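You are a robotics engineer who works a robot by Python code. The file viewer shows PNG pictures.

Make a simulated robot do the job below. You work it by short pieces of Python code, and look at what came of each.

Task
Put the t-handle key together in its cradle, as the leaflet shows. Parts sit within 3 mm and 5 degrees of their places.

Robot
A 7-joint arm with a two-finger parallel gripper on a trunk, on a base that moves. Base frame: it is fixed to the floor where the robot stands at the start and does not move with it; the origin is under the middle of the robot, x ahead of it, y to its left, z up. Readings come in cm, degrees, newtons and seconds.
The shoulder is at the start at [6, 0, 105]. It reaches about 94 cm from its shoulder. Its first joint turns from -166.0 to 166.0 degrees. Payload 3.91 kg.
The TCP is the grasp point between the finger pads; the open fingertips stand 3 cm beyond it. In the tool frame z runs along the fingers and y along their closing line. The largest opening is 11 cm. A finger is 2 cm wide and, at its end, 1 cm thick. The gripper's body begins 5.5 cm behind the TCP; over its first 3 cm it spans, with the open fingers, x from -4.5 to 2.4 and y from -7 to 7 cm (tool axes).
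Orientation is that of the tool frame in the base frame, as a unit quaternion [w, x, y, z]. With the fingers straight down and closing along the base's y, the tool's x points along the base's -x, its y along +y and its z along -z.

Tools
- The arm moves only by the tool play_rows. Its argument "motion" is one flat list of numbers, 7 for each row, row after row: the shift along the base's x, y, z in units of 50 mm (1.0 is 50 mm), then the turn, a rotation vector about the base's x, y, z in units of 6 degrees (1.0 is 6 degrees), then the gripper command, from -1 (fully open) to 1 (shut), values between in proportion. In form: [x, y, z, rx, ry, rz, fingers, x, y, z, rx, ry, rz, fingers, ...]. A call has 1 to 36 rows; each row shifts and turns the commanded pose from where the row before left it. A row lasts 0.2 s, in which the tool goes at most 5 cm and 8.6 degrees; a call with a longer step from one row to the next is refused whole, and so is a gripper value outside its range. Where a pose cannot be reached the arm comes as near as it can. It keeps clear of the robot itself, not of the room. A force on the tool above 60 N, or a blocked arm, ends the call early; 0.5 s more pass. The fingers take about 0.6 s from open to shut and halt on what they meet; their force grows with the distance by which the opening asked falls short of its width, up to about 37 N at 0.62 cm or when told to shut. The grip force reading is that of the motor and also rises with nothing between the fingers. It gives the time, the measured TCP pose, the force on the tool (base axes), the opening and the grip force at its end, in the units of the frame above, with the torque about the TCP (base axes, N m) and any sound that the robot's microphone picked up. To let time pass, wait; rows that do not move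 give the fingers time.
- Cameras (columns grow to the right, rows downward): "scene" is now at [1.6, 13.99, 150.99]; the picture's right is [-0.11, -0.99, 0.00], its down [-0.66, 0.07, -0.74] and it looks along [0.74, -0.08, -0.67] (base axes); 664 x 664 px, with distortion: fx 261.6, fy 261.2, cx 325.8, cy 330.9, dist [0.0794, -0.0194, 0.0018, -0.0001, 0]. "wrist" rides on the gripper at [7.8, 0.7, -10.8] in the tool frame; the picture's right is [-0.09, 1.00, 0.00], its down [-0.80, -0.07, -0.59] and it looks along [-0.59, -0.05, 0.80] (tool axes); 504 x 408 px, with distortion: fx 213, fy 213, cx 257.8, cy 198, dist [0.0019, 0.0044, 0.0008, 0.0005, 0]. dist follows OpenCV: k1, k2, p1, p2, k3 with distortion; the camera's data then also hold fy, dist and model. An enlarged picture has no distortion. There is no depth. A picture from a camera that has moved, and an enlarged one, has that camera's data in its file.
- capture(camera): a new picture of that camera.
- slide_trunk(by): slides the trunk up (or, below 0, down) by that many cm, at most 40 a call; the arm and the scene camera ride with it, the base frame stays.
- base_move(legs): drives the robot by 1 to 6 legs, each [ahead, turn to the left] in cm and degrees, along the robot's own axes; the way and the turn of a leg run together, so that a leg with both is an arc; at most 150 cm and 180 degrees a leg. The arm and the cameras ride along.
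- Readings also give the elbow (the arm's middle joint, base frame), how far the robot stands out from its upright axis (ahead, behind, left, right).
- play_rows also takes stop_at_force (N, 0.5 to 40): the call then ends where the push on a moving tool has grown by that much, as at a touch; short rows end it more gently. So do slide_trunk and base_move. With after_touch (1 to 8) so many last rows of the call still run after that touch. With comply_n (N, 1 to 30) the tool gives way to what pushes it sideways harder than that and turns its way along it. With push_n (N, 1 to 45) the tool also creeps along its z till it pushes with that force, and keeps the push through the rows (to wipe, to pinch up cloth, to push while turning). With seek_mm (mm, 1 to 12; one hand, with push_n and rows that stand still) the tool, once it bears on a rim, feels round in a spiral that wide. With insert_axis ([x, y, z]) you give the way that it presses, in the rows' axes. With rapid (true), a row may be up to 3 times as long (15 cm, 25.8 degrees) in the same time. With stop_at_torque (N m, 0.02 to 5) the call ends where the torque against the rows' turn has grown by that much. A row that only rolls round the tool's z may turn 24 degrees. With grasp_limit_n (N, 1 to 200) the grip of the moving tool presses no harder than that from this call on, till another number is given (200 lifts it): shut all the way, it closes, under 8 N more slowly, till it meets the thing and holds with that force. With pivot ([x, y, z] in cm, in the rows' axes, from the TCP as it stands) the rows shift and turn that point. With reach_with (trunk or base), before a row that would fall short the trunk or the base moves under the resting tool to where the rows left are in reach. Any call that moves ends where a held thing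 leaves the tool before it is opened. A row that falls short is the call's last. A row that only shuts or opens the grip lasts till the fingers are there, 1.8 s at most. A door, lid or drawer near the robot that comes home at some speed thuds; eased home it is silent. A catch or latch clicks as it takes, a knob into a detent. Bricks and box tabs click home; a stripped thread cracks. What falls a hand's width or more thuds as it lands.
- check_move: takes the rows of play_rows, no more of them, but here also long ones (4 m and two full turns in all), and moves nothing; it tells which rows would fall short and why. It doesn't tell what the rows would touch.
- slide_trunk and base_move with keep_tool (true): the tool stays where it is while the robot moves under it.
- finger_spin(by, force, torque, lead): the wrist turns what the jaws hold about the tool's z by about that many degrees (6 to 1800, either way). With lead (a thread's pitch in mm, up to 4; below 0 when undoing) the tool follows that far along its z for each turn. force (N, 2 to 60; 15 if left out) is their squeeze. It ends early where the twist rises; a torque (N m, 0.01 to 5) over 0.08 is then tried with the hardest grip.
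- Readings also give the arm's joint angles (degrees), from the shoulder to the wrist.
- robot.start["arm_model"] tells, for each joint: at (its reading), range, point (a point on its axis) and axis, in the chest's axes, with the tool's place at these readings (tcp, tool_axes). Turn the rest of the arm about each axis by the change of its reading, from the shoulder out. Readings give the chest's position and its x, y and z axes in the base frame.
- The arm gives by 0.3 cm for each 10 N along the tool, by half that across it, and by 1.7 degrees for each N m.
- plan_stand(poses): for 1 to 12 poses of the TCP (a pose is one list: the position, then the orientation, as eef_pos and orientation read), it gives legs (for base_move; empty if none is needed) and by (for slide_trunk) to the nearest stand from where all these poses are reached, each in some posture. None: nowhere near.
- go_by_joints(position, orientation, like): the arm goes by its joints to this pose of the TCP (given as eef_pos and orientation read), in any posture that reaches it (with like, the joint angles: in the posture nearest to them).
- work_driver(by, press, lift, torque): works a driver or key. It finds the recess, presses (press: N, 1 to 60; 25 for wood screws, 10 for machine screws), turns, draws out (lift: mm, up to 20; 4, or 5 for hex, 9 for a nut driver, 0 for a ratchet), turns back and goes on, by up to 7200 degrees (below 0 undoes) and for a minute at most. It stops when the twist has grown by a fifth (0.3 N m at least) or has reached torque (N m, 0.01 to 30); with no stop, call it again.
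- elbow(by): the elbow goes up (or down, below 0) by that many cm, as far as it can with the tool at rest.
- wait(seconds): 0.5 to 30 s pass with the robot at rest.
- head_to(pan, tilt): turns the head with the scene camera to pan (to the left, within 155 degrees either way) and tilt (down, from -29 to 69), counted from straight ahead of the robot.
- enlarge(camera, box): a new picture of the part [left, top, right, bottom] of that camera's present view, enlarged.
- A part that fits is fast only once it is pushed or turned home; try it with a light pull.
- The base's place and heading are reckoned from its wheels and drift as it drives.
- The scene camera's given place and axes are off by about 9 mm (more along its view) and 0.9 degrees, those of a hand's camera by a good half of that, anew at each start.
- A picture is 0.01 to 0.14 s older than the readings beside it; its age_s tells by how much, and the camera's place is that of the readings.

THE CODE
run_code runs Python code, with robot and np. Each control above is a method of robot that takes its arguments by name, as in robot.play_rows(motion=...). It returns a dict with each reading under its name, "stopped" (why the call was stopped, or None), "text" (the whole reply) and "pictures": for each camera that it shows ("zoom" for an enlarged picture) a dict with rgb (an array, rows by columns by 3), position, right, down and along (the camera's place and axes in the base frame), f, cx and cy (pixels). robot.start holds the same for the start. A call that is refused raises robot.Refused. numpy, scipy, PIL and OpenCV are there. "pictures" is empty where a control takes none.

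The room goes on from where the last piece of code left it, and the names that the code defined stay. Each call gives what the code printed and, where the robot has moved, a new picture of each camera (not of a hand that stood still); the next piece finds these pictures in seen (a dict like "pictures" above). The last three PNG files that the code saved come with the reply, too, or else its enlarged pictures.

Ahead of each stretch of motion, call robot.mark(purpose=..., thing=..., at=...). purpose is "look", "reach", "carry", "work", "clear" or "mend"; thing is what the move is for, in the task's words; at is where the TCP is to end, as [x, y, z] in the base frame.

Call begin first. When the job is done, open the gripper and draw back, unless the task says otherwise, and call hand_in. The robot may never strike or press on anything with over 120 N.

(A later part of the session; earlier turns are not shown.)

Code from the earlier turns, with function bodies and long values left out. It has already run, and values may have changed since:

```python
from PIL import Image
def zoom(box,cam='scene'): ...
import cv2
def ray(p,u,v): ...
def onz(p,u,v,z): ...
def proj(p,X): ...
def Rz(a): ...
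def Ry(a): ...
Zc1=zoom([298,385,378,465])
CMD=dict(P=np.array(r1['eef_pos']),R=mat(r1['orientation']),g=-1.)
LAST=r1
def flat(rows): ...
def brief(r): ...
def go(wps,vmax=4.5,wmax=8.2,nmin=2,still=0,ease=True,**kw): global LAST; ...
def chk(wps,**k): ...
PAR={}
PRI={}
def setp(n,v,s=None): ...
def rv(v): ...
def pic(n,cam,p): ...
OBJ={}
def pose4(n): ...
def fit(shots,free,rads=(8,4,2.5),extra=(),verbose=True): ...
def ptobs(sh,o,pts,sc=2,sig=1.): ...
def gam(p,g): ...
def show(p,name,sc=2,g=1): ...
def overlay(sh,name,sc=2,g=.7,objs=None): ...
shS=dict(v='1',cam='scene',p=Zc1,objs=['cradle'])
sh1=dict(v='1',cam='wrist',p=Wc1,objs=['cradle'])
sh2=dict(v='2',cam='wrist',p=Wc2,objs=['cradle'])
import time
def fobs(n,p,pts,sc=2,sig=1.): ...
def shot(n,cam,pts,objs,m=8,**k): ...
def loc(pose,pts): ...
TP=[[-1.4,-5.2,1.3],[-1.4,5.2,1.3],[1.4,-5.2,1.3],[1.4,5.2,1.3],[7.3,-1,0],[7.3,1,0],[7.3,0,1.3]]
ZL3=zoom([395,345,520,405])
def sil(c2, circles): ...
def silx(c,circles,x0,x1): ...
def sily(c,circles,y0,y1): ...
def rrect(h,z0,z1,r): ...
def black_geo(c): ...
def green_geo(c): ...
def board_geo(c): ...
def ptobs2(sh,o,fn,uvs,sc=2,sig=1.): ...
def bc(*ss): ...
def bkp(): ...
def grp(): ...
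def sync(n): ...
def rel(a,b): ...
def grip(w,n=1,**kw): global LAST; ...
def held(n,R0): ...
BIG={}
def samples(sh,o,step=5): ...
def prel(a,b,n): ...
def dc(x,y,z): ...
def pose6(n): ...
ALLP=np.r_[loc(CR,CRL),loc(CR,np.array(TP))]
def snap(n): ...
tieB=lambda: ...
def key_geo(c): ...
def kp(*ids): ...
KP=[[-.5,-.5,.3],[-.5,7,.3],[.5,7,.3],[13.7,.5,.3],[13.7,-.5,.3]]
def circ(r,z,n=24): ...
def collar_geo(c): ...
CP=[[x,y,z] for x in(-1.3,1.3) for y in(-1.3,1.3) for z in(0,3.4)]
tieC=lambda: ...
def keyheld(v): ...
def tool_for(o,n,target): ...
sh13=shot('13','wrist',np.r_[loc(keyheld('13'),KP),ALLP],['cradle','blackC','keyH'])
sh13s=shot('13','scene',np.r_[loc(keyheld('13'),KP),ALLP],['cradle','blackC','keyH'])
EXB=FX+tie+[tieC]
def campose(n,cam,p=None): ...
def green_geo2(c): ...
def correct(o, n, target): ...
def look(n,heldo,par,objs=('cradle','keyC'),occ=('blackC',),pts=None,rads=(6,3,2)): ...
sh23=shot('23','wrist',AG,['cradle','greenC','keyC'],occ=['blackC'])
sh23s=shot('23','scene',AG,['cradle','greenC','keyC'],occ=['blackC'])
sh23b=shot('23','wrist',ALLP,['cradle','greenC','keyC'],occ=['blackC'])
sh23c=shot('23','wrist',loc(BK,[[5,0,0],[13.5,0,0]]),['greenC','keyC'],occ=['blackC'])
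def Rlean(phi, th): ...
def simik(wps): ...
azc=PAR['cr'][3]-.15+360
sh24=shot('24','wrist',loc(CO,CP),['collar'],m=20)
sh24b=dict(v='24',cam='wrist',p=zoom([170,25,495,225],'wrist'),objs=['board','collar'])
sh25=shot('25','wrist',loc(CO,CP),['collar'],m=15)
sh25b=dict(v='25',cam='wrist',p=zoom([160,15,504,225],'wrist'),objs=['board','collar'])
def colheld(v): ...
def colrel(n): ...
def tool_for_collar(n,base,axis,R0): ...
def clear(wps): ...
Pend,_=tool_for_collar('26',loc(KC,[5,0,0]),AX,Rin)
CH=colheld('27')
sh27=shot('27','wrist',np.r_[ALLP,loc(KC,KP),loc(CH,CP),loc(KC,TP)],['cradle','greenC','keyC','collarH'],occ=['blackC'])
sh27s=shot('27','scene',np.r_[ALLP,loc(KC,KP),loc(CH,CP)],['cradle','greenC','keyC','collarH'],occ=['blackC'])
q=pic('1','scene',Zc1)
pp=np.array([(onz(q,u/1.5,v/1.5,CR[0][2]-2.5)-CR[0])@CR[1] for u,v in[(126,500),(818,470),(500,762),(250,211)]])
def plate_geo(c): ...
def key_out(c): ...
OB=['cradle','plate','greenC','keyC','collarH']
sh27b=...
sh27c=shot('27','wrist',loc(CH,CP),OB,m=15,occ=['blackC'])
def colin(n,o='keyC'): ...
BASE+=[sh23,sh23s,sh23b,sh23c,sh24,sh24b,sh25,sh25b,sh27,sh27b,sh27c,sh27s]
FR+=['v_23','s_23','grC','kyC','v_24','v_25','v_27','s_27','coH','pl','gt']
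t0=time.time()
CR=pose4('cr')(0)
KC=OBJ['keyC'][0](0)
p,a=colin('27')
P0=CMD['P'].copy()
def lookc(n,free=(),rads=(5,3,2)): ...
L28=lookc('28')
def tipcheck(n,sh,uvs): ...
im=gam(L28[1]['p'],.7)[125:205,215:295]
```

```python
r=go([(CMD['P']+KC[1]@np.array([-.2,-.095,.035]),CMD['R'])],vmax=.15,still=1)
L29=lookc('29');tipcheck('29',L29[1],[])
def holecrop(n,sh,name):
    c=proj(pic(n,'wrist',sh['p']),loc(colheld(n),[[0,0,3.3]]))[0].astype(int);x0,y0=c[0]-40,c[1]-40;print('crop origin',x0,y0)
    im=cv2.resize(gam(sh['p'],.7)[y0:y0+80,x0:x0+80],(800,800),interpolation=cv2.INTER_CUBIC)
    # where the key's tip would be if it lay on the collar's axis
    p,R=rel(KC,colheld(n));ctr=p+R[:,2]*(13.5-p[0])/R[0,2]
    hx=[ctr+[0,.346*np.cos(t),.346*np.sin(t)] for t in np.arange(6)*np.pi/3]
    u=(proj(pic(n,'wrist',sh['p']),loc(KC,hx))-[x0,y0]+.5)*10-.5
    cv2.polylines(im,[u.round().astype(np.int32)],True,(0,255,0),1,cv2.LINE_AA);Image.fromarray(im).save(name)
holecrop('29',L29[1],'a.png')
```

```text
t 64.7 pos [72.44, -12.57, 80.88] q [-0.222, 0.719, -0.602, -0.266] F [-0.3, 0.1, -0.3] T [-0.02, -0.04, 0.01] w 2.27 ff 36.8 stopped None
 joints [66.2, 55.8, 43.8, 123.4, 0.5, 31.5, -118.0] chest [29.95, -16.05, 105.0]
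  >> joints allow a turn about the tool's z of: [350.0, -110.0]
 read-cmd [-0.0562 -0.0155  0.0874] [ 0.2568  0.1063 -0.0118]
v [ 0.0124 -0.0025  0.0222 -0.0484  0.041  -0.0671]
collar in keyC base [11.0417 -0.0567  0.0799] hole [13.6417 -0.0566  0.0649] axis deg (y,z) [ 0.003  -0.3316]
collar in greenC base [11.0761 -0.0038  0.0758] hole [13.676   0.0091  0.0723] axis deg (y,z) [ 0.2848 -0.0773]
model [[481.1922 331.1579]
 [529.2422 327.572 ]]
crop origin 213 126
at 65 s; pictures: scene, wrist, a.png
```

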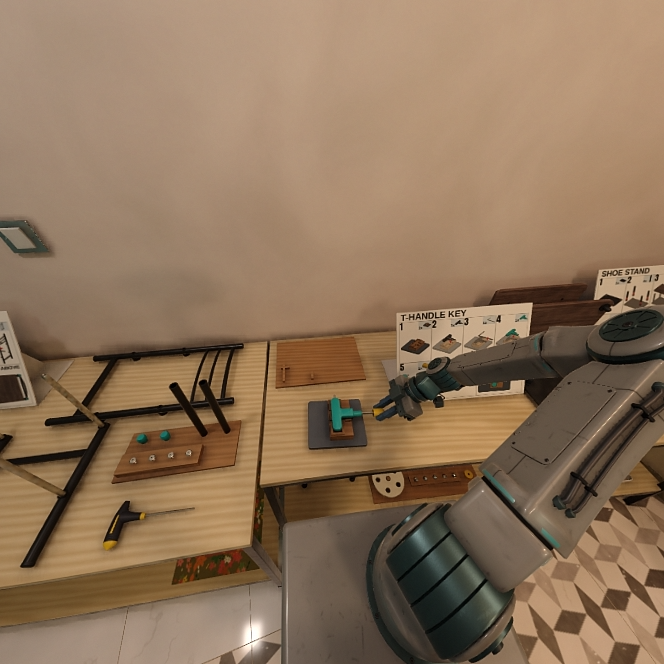

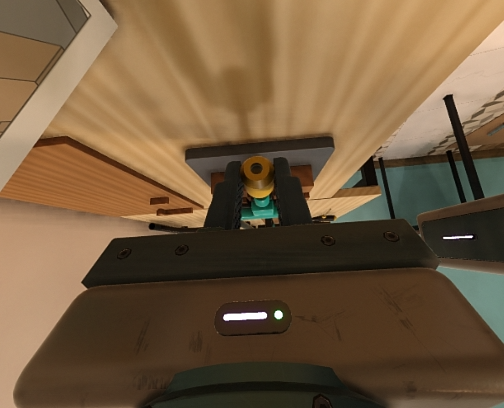

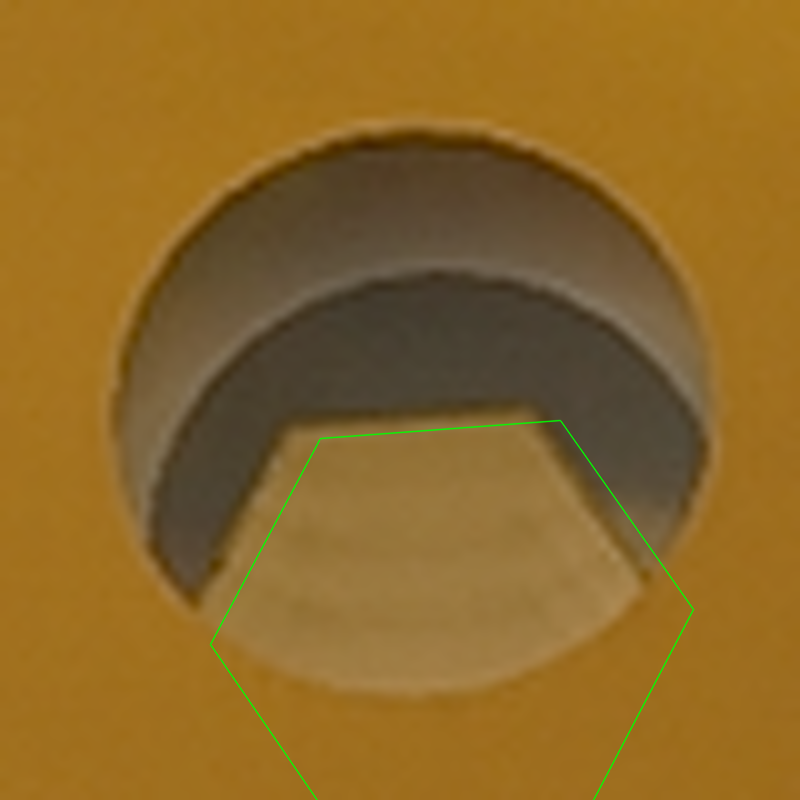

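```python
P0=CMD['P'].copy();g=CMD['g']
steps=[[-.04,.03,-.02],[-.08,0,0],[-.12,0,0],[-.2,0,0],[-.35,0,0]]+[[-.5,0,0]]*4+[[-.3,0,0],[-.15,0,0]]
def slide(steps,still=2,**kw):
    global LAST
    g=CMD['g'];r=robot.play_rows(motion=flat([list(KC[1]@np.array(s)/5)+[0,0,0,g] for s in steps]+[[0]*6+[g]]*still),**kw);LAST=r
    CMD['P']=CMD['P']+KC[1]@np.sum(steps,0);brief(r)
    if r['stopped']: CMD['P']=np.array(r['eef_pos'])
    print('F in key axes',np.array(r.get('mean force',r['force']))@KC[1]);return r
r=slide(steps,stop_at_force=3.5)
L30=lookc('30',free=['kyC','grC']);show(L30[1]['p'],'a.png',2,.6);overlay(L30[2],'b.png',1.5,.6)
```

```text
t 67.4 pos [71.86, -9.46, 80.85] q [-0.222, 0.719, -0.603, -0.266] F [0.6, 0.0, -0.3] T [0.01, -0.03, 0.02] w 2.27 ff 37.4 stopped None
 joints [63.3, 55.8, 44.8, 125.7, 1.4, 27.5, -115.8] chest [29.95, -16.06, 105.0]
  >> mean force: [-0.03, -0.07, 0.21]
  >> joints allow a turn about the tool's z of: [350.0, -120.0]
 read-cmd [-0.1092 -0.1025  0.0804] [ 0.2264  0.1316 -0.0943]
F in key axes [ 0.064  -0.0433  0.2096]
v [-0.003   0.022   0.0161 -0.1301  0.0358 -0.0668] ('kyC', array([ 0.0039,  0.0634,  1.2429, -0.2814, -0.1179,  0.0012])) ('grC', array([-0.0079,  0.0725,  1.262 ,  0.3472, -0.3573, -0.3032]))
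collar in keyC base [ 7.8745 -0.0366  0.0645] hole [10.4744 -0.0372  0.0512] axis deg (y,z) [-0.0117 -0.2947]
collar in greenC base [ 7.8864 -0.0033  0.0127] hole [10.4863  0.0098 -0.0115] axis deg (y,z) [ 0.2893 -0.5349]
at 67 s; pictures: scene, wrist, a.png, b.png
```

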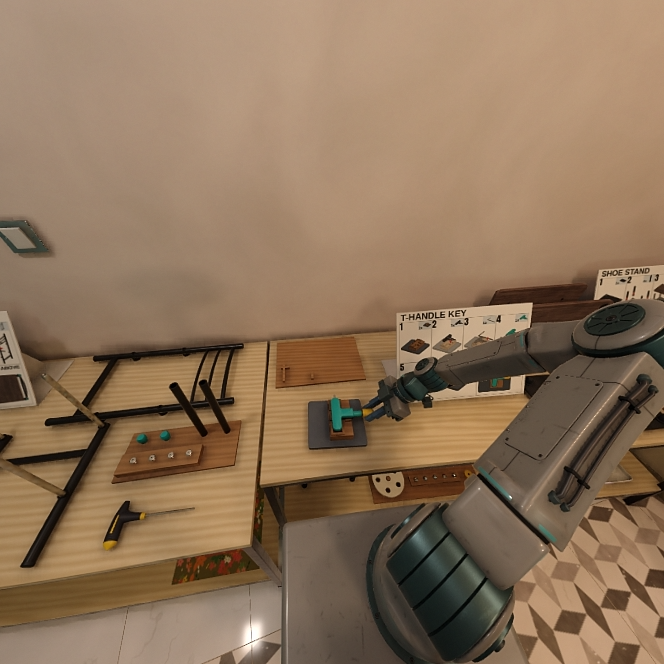

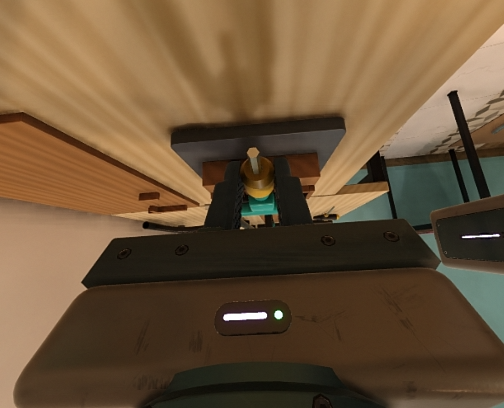

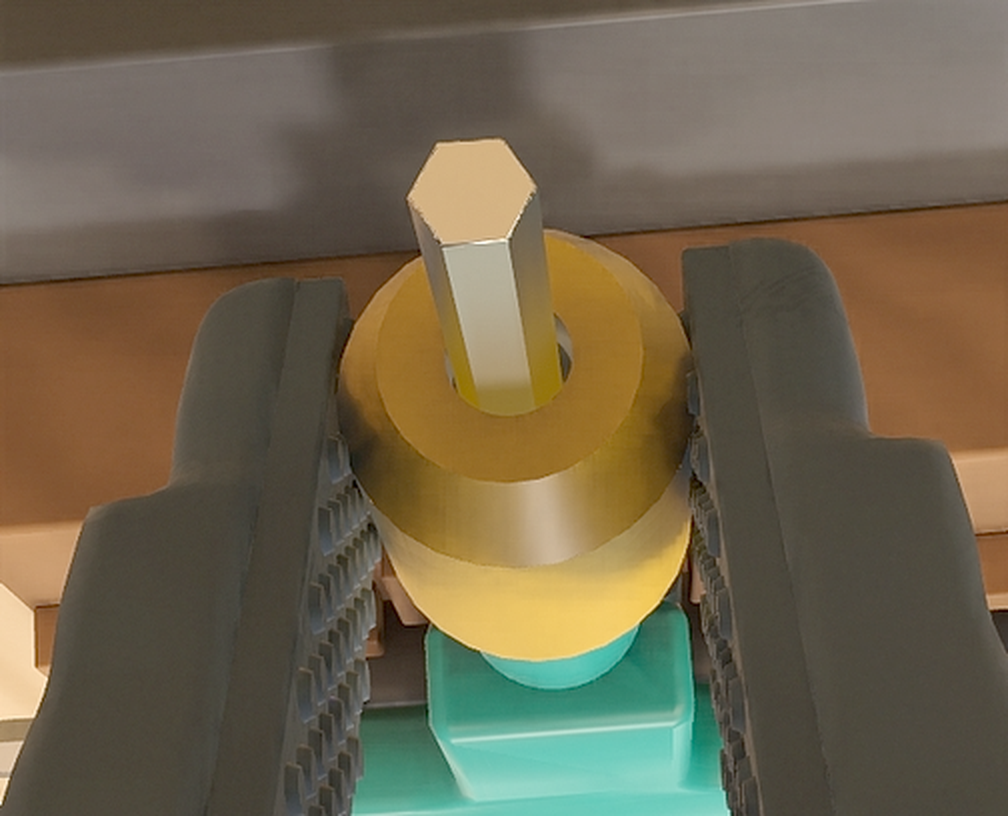

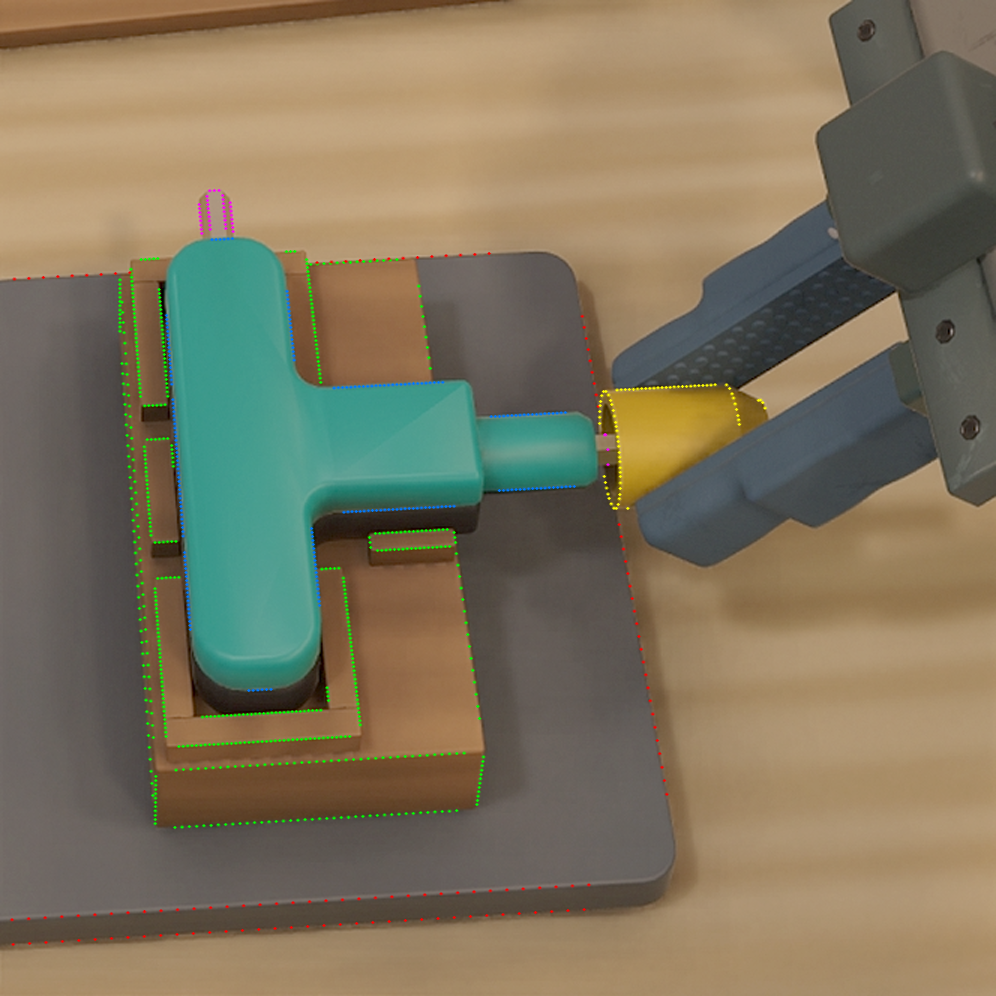

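```python
r=slide([[-.15,.015,-.02],[-.2,0,0],[-.2,0,0],[-.25,0,0]]+[[-.35,0,0]]*4+[[-.25,0,0],[-.2,0,0],[-.15,0,0],[-.15,0,0],[-.15,0,0],[-.15,0,0]],stop_at_force=10)
L31=lookc('31',free=['kyC','grC']);show(L31[1]['p'],'a.png',2,.6);show(L31[2]['p'],'b.png',1.5,.6)
```

```text
t 70.8 pos [71.41, -6.67, 80.76] q [-0.222, 0.719, -0.604, -0.264] F [-0.2, -7.2, 0.8] T [-0.11, -0.02, 0.05] w 2.27 ff 36.9 stopped None
 joints [59.9, 55.8, 45.5, 127.5, 2.3, 23.5, -113.3] chest [29.95, -16.11, 105.0]
  >> mean force: [-0.53, -5.76, 0.2]
  >> joints allow a turn about the tool's z of: [340.0, -120.0]
  >> heard: snap
 read-cmd [-0.0156 -0.5167  0.0132] [ 0.0581 -0.0081 -0.2274]
F in key axes [ 5.5836 -1.5129  0.183 ]
v [ 0.0004  0.0165  0.0087 -0.1068  0.0749  0.0171] ('kyC', array([-0.09  ,  0.0821,  1.2328, -0.3785, -0.0757, -0.074 ])) ('grC', array([-0.0762,  0.0598,  1.2966,  0.3021, -0.0199, -0.1734]))
collar in keyC base [ 5.0272 -0.0019  0.0214] hole [ 7.6272 -0.0012  0.0166] axis deg (y,z) [ 0.0155 -0.1064]
collar in greenC base [ 5.0132  0.0291 -0.0376] hole [ 7.6132  0.0343 -0.0399] axis deg (y,z) [ 0.1142 -0.0506]
at 71 s; pictures: scene, wrist, a.png, b.png
```

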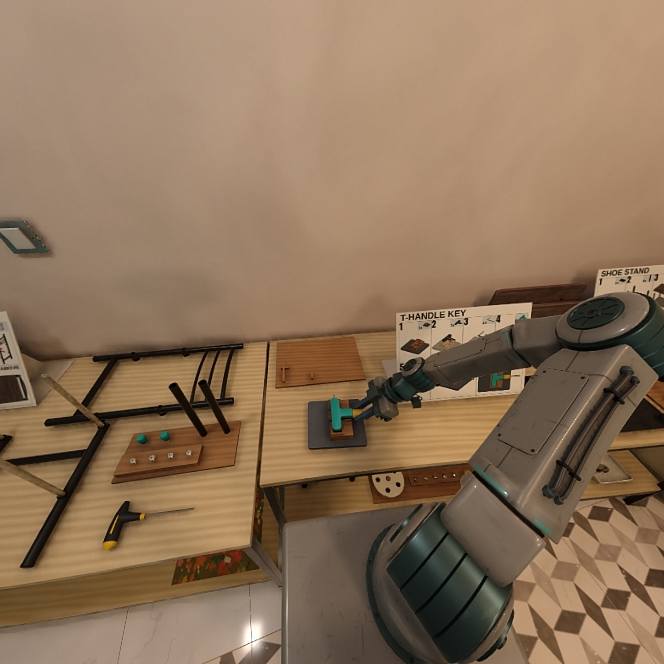

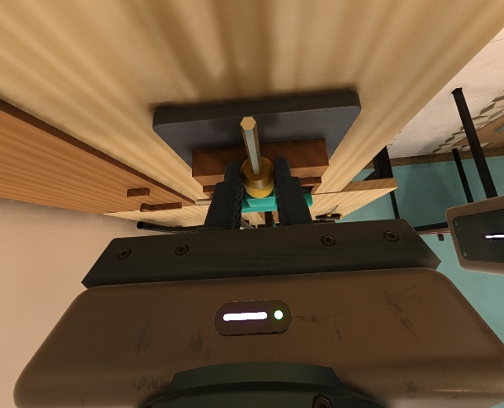

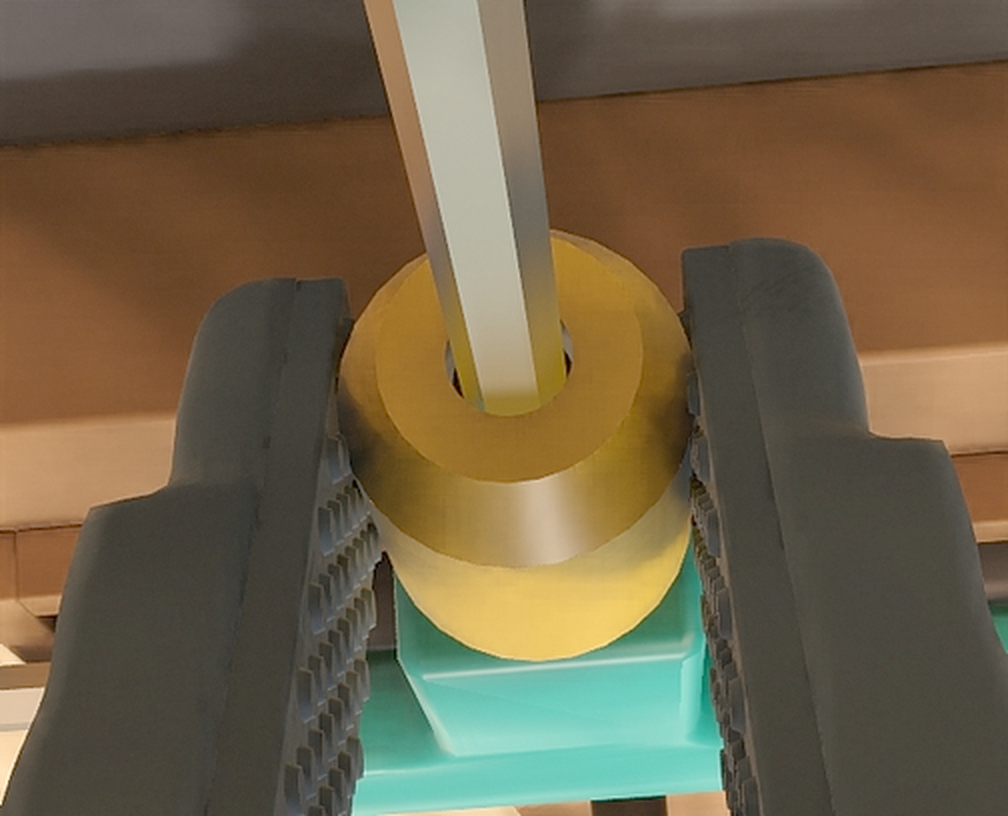

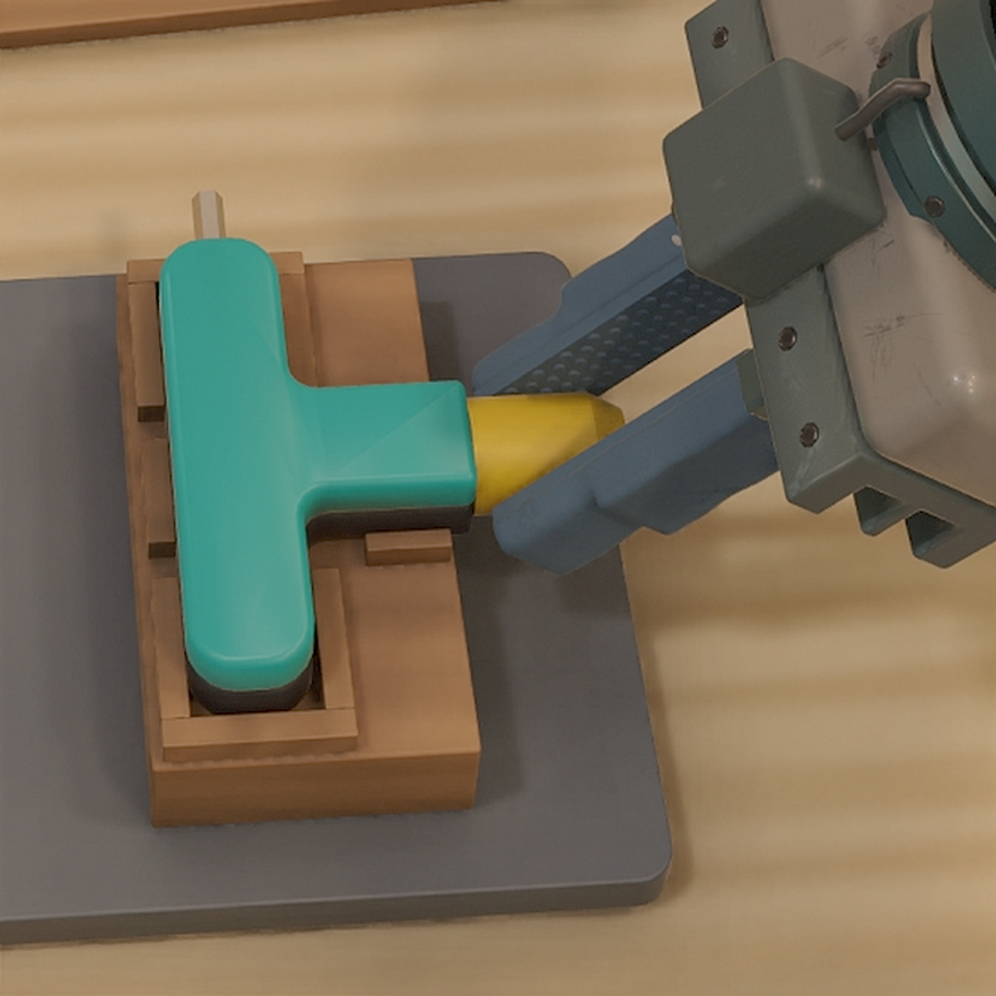

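```python
r=slide([[.2,0,0],[.2,0,0],[.2,0,0],[.1,0,0],[.08,0,0]],still=3)
L32=lookc('32',free=['kyC','grC']);print(PAR['s_31'],PAR['s_32']);show(L32[2]['p'],'b.png',1.5,.6)
```

```text
t 72.8 pos [71.45, -6.85, 80.79] q [-0.223, 0.72, -0.601, -0.265] F [-0.5, 4.2, 1.4] T [0.16, -0.02, 0.0] w 2.27 ff 37.1 stopped None
 joints [60.7, 56.2, 45.6, 127.3, 2.0, 24.1, -113.9] chest [29.94, -16.01, 105.0]
  >> mean force: [0.07, 7.05, 0.51]
  >> joints allow a turn about the tool's z of: [340.0, -120.0]
 read-cmd [-0.1096  0.0717  0.0426] [ 0.2752 -0.1009  0.0842]
F in key axes [-6.9328  1.2756  0.5262]
v [ 0.0142 -0.0031  0.0225 -0.0286  0.015   0.0349] ('kyC', array([-0.0515,  0.0207,  1.2373, -0.1431,  0.0681,  0.1812])) ('grC', array([-0.0952,  0.0323,  1.2814,  0.0175, -0.1254, -0.0956]))
collar in keyC base [ 5.1988 -0.0069  0.0454] hole [ 7.7987 -0.0056  0.0319] axis deg (y,z) [ 0.0304 -0.2974]
collar in greenC base [ 5.2426  0.0067 -0.0164] hole [ 7.8424  0.0206 -0.0387] axis deg (y,z) [ 0.3063 -0.4913]
[-0.0213 -0.0547 -0.0057] [-0.0474  0.0643 -0.0048]
at 73 s; pictures: scene, wrist, b.png
```

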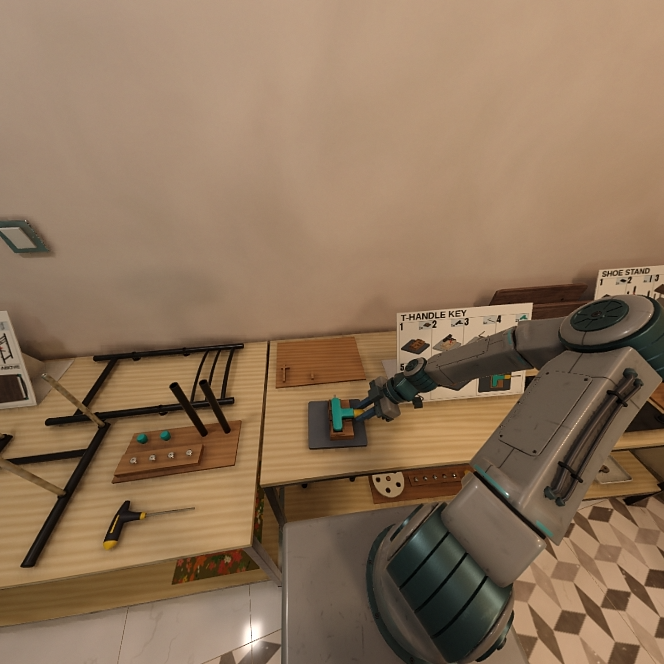

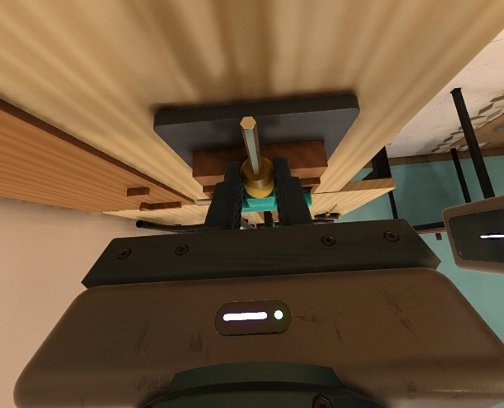

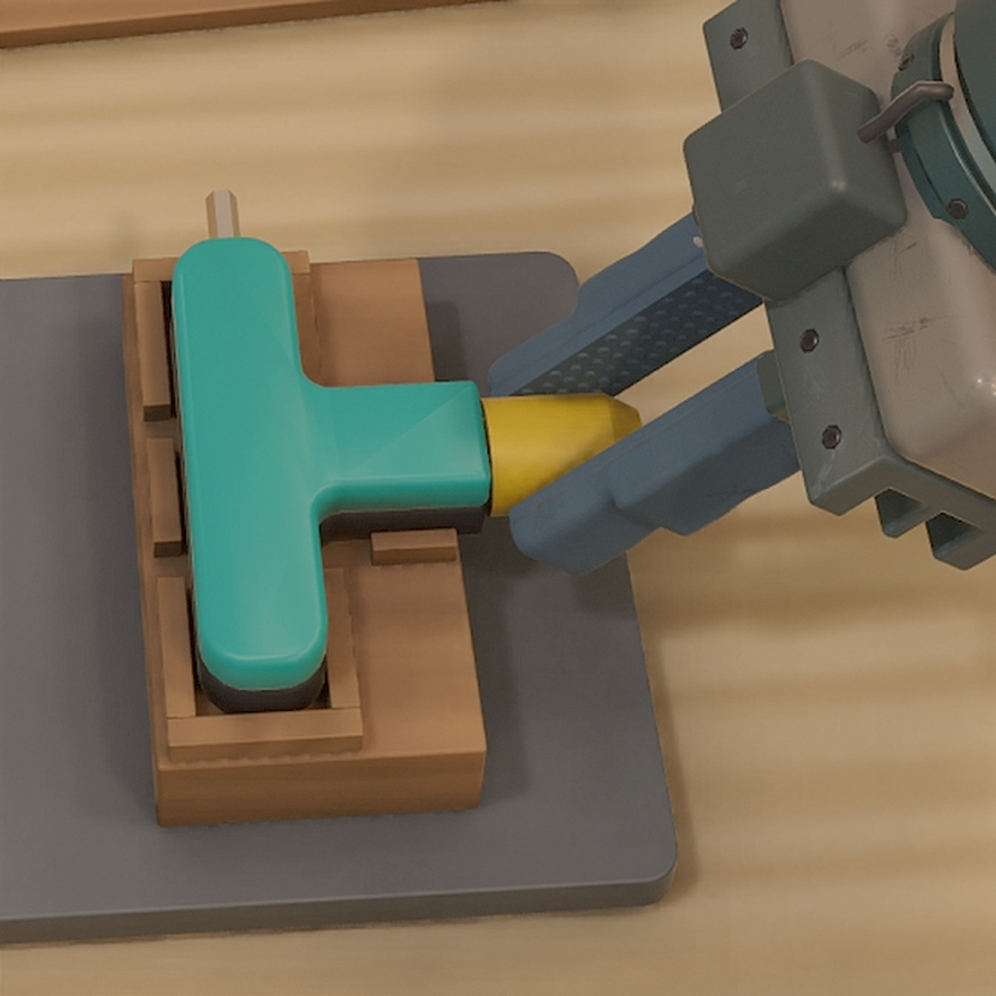

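```python
r=slide([[-.2,0,0],[-.15,0,0],[-.1,0,0]],still=2)
robot.mark(purpose='clear',thing='yellow collar',at=[69,-14,92])
r=grip(4.5)
z=zoom([320,385,400,445]);show(z,'a.png',1.5,.6)
Rcur=CMD['R'];w3=[(CMD['P']-4*Rcur[:,2]+[0,0,1],Rcur,5),(np.array([68,-15,94]),Rlean(azc,-22),8)]
chk(w3);clear(w3)
```

```text
t 73.9 pos [71.45, -6.65, 80.75] q [-0.222, 0.719, -0.604, -0.264] F [0.0, -1.4, -0.3] T [-0.01, 0.0, -0.02] w 2.27 ff 36.9 stopped None
 joints [60.2, 55.8, 45.5, 127.5, 2.0, 23.7, -113.4] chest [29.95, -16.07, 105.0]
  >> mean force: [0.1, -0.32, 0.15]
  >> joints allow a turn about the tool's z of: [340.0, -120.0]
 read-cmd [-0.0323 -0.1716  0.003 ] [ 0.0581 -0.0081 -0.2274]
F in key axes [0.3325 0.0423 0.1501]
t 74.5 pos [71.4, -6.53, 80.8] q [-0.222, 0.719, -0.603, -0.264] F [-1.0, -0.2, -0.4] T [0.0, 0.02, -0.02] w 4.46 ff 0.1 stopped None
 joints [60.1, 55.8, 45.5, 127.5, 2.1, 23.6, -113.3] chest [29.95, -16.06, 105.0]
  >> mean force: [-0.16, -0.16, 0.04]
  >> joints allow a turn about the tool's z of: [340.0, -120.0]
 read-cmd [-0.0823 -0.0516  0.053 ] [ 0.0884 -0.0334 -0.145 ]
5 rows every row is in reach
leaflet clearance [ 6.2  6.9  9.4 12.8 14.6]
at 75 s; pictures: scene, wrist, a.png
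```

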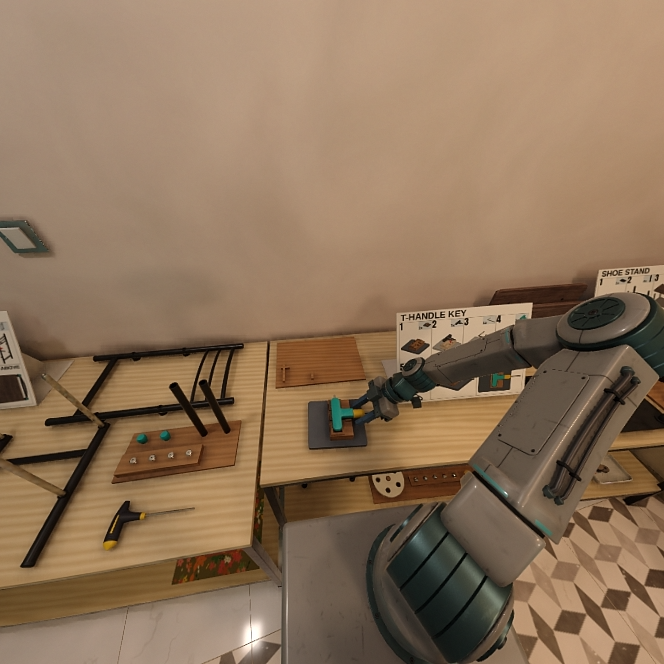

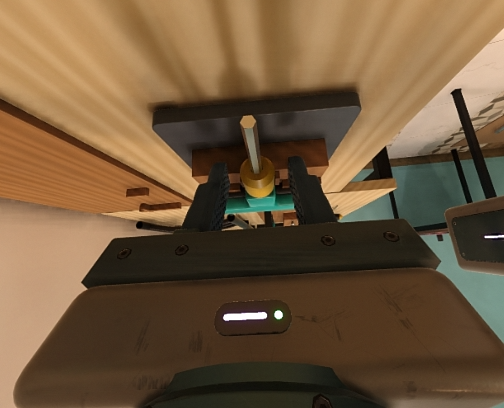

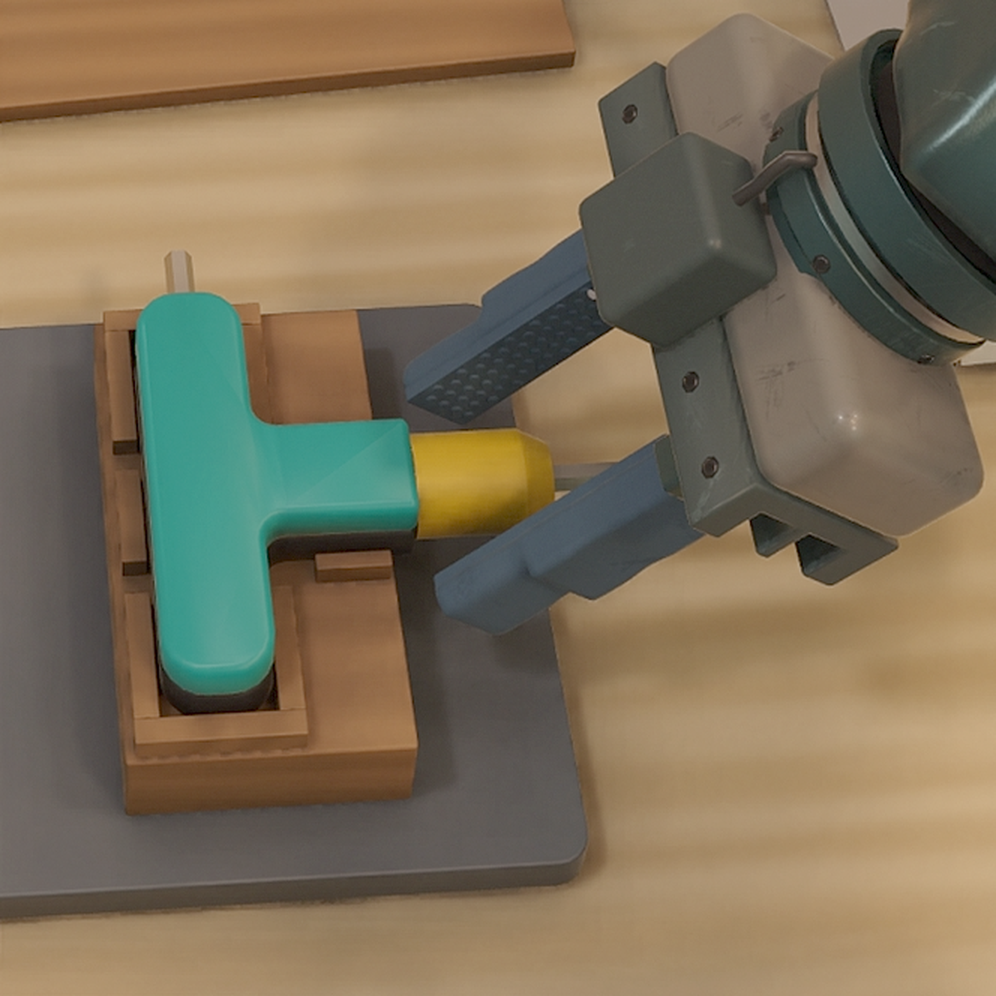

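```python
w3=[(CMD['P']-4*Rcur[:,2]+[0,0,1],Rcur,6),(np.array([69.5,-14,93]),Rcur,11)]
clear(w3);r=go(w3,vmax=2.5)
snap('33');setp('coC',[5,.06,1.25,0,0],[.3,.3,.3,2,2])
OBJ['collarC']=(lambda v:(loc(pose4('cr')(0),PAR['coC'][:3]),Rz(PAR['cr'][3])@rv([0,PAR['coC'][3],PAR['coC'][4]])@Ry(90)),collar_geo);BIG['collarC']=BIG['collarH']
PAR['grC']=np.array([-.04,.06,1.28,0,0,-.1]);PAR['kyC']=np.array([-.04,.06,1.24,0,0,0])
OF=['cradle','plate','greenC','keyC','collarC'];pts=np.r_[ALLP,loc(KC,KP),loc(KC,TP)]
f1=shot('33','wrist',pts,OF,occ=['blackC']);f2=shot('33','scene',pts,OF,occ=['blackC'])
fit([f1,f2],['v_33','s_33'],rads=(8,4),verbose=False);fit([f1,f2],['v_33','s_33','grC','kyC','coC'],rads=(5,3,2))
show(f1['p'],'a.png',2,.6);show(f2['p'],'b.png',1.5,.7);show(ZL3,'c.png',1.5,.8)
```

```text
leaflet clearance [ 6.2  6.5  8.  10.5 12. ]
t 76.4 pos [69.37, -14.17, 92.92] q [-0.221, 0.72, -0.603, -0.263] F [0.1, 0.2, -0.7] T [0.0, -0.03, 0.01] w 10.96 ff 0.0 stopped None
 joints [80.1, 38.3, 57.5, 129.3, 7.9, 44.3, -117.6] chest [29.95, -16.05, 105.05]
  >> joints allow a turn about the tool's z of: [330.0, -130.0]
 read-cmd [-0.13 -0.17 -0.08] [-0.0885 -0.0771 -0.071 ]
  33 wrist cradle 220 med 0.26
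  33 wrist plate 149 med 0.25
  33 wrist greenC 71 med 0.23
  33 wrist keyC 150 med 0.03
  33 wrist collarC 67 med 0.20
  33 scene cradle 417 med 0.26
  33 scene plate 119 med 0.26
  33 scene greenC 102 med 0.28
  33 scene keyC 145 med 0.24
  33 scene collarC 60 med 0.23
v_33 [0.062 0.053 0.041 0.017 0.035 0.04 ] +- [0.017 0.018 0.019 0.066 0.045 0.037]
s_33 [-0.022  0.006  0.   ] +- [0.005 0.002 0.009]
grC [ 0.029  0.042  1.266  0.134 -0.163 -0.142] +- [0.006 0.011 0.008 0.16  0.308 0.099]
kyC [ 0.017  0.052  1.226 -0.436 -0.021  0.101] +- [0.011 0.015 0.02  0.194 0.113 0.078]
coC [5.03  0.05  1.262 0.522 0.242] +- [0.011 0.014 0.029 0.578 0.285]
at 76 s; pictures: scene, wrist, a.png, b.png, c.png
```

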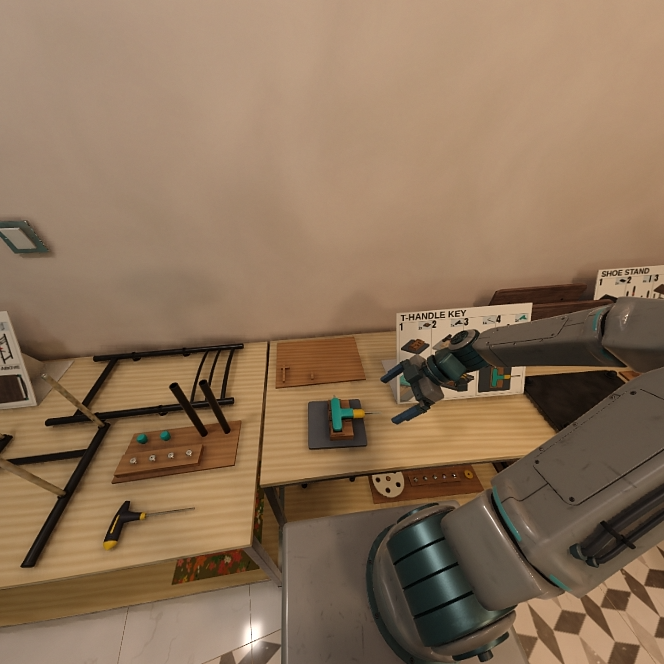

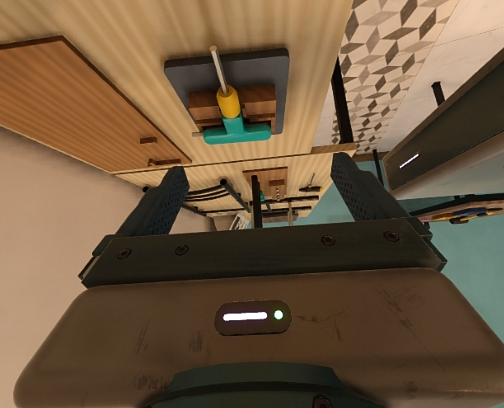

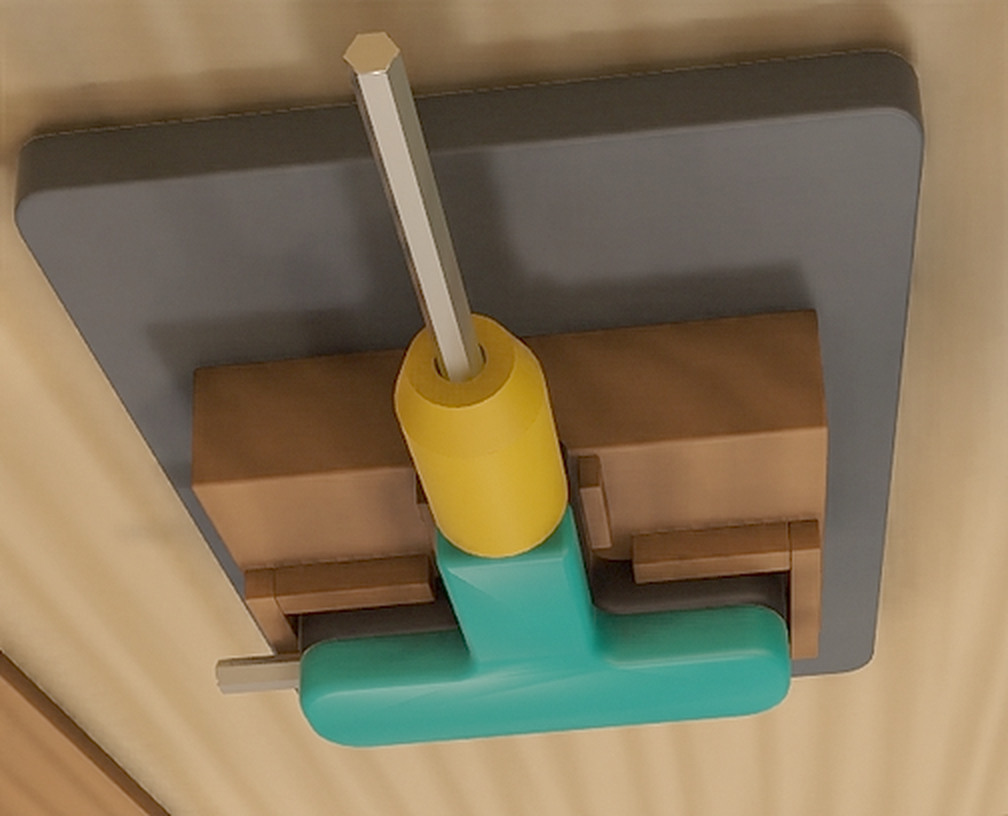

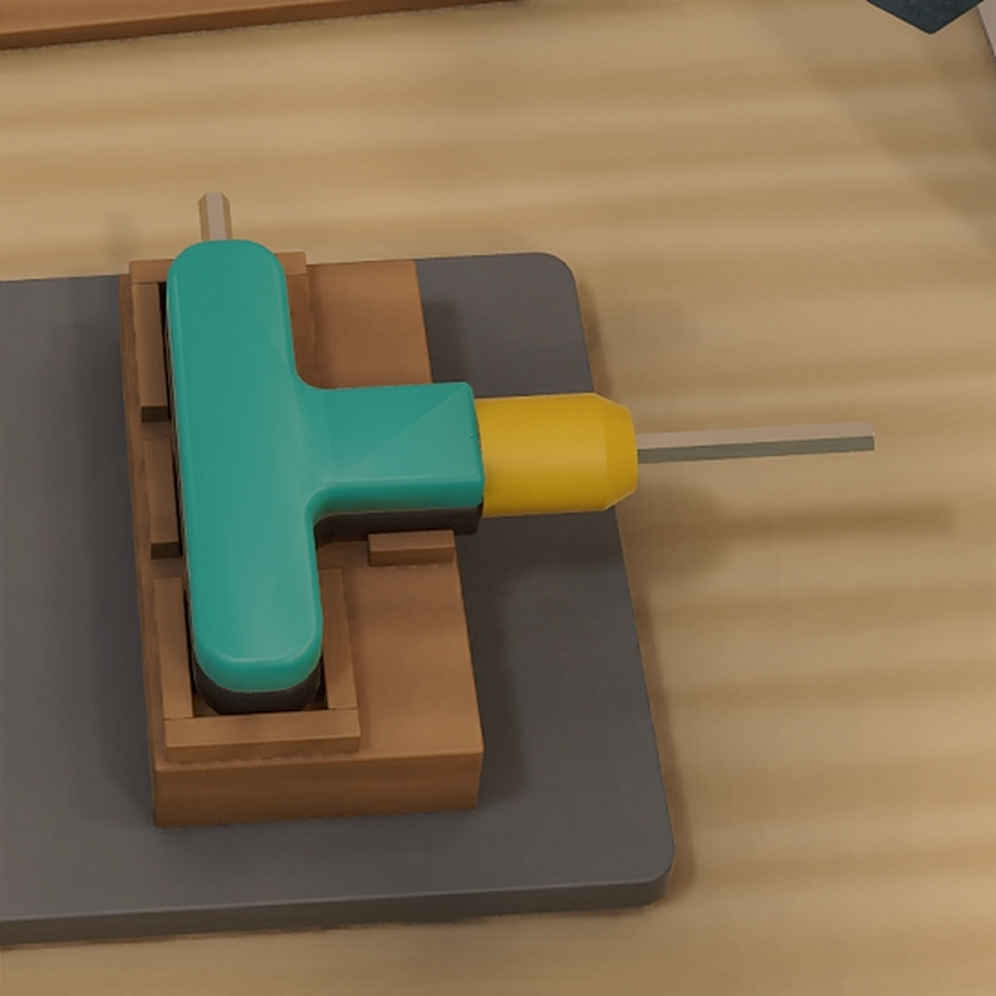

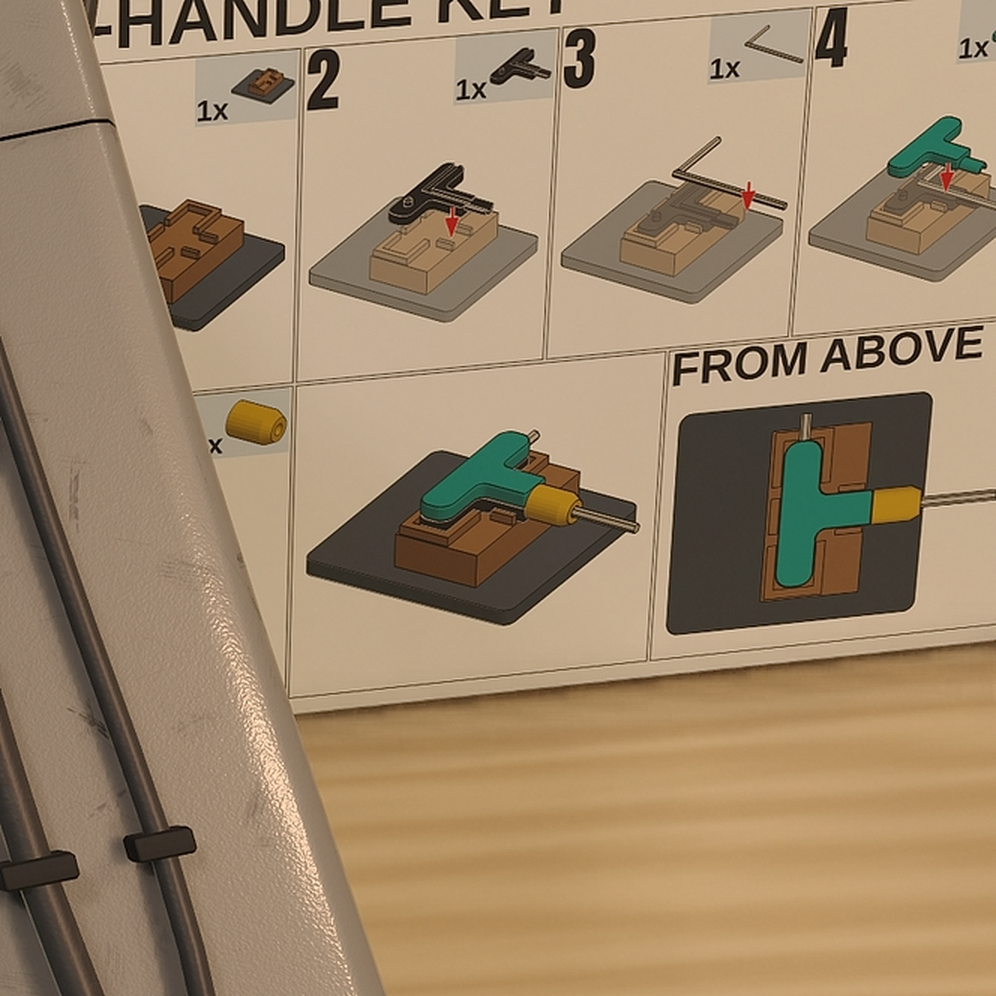

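Request:
hand_in()

```text
Handed in.
```

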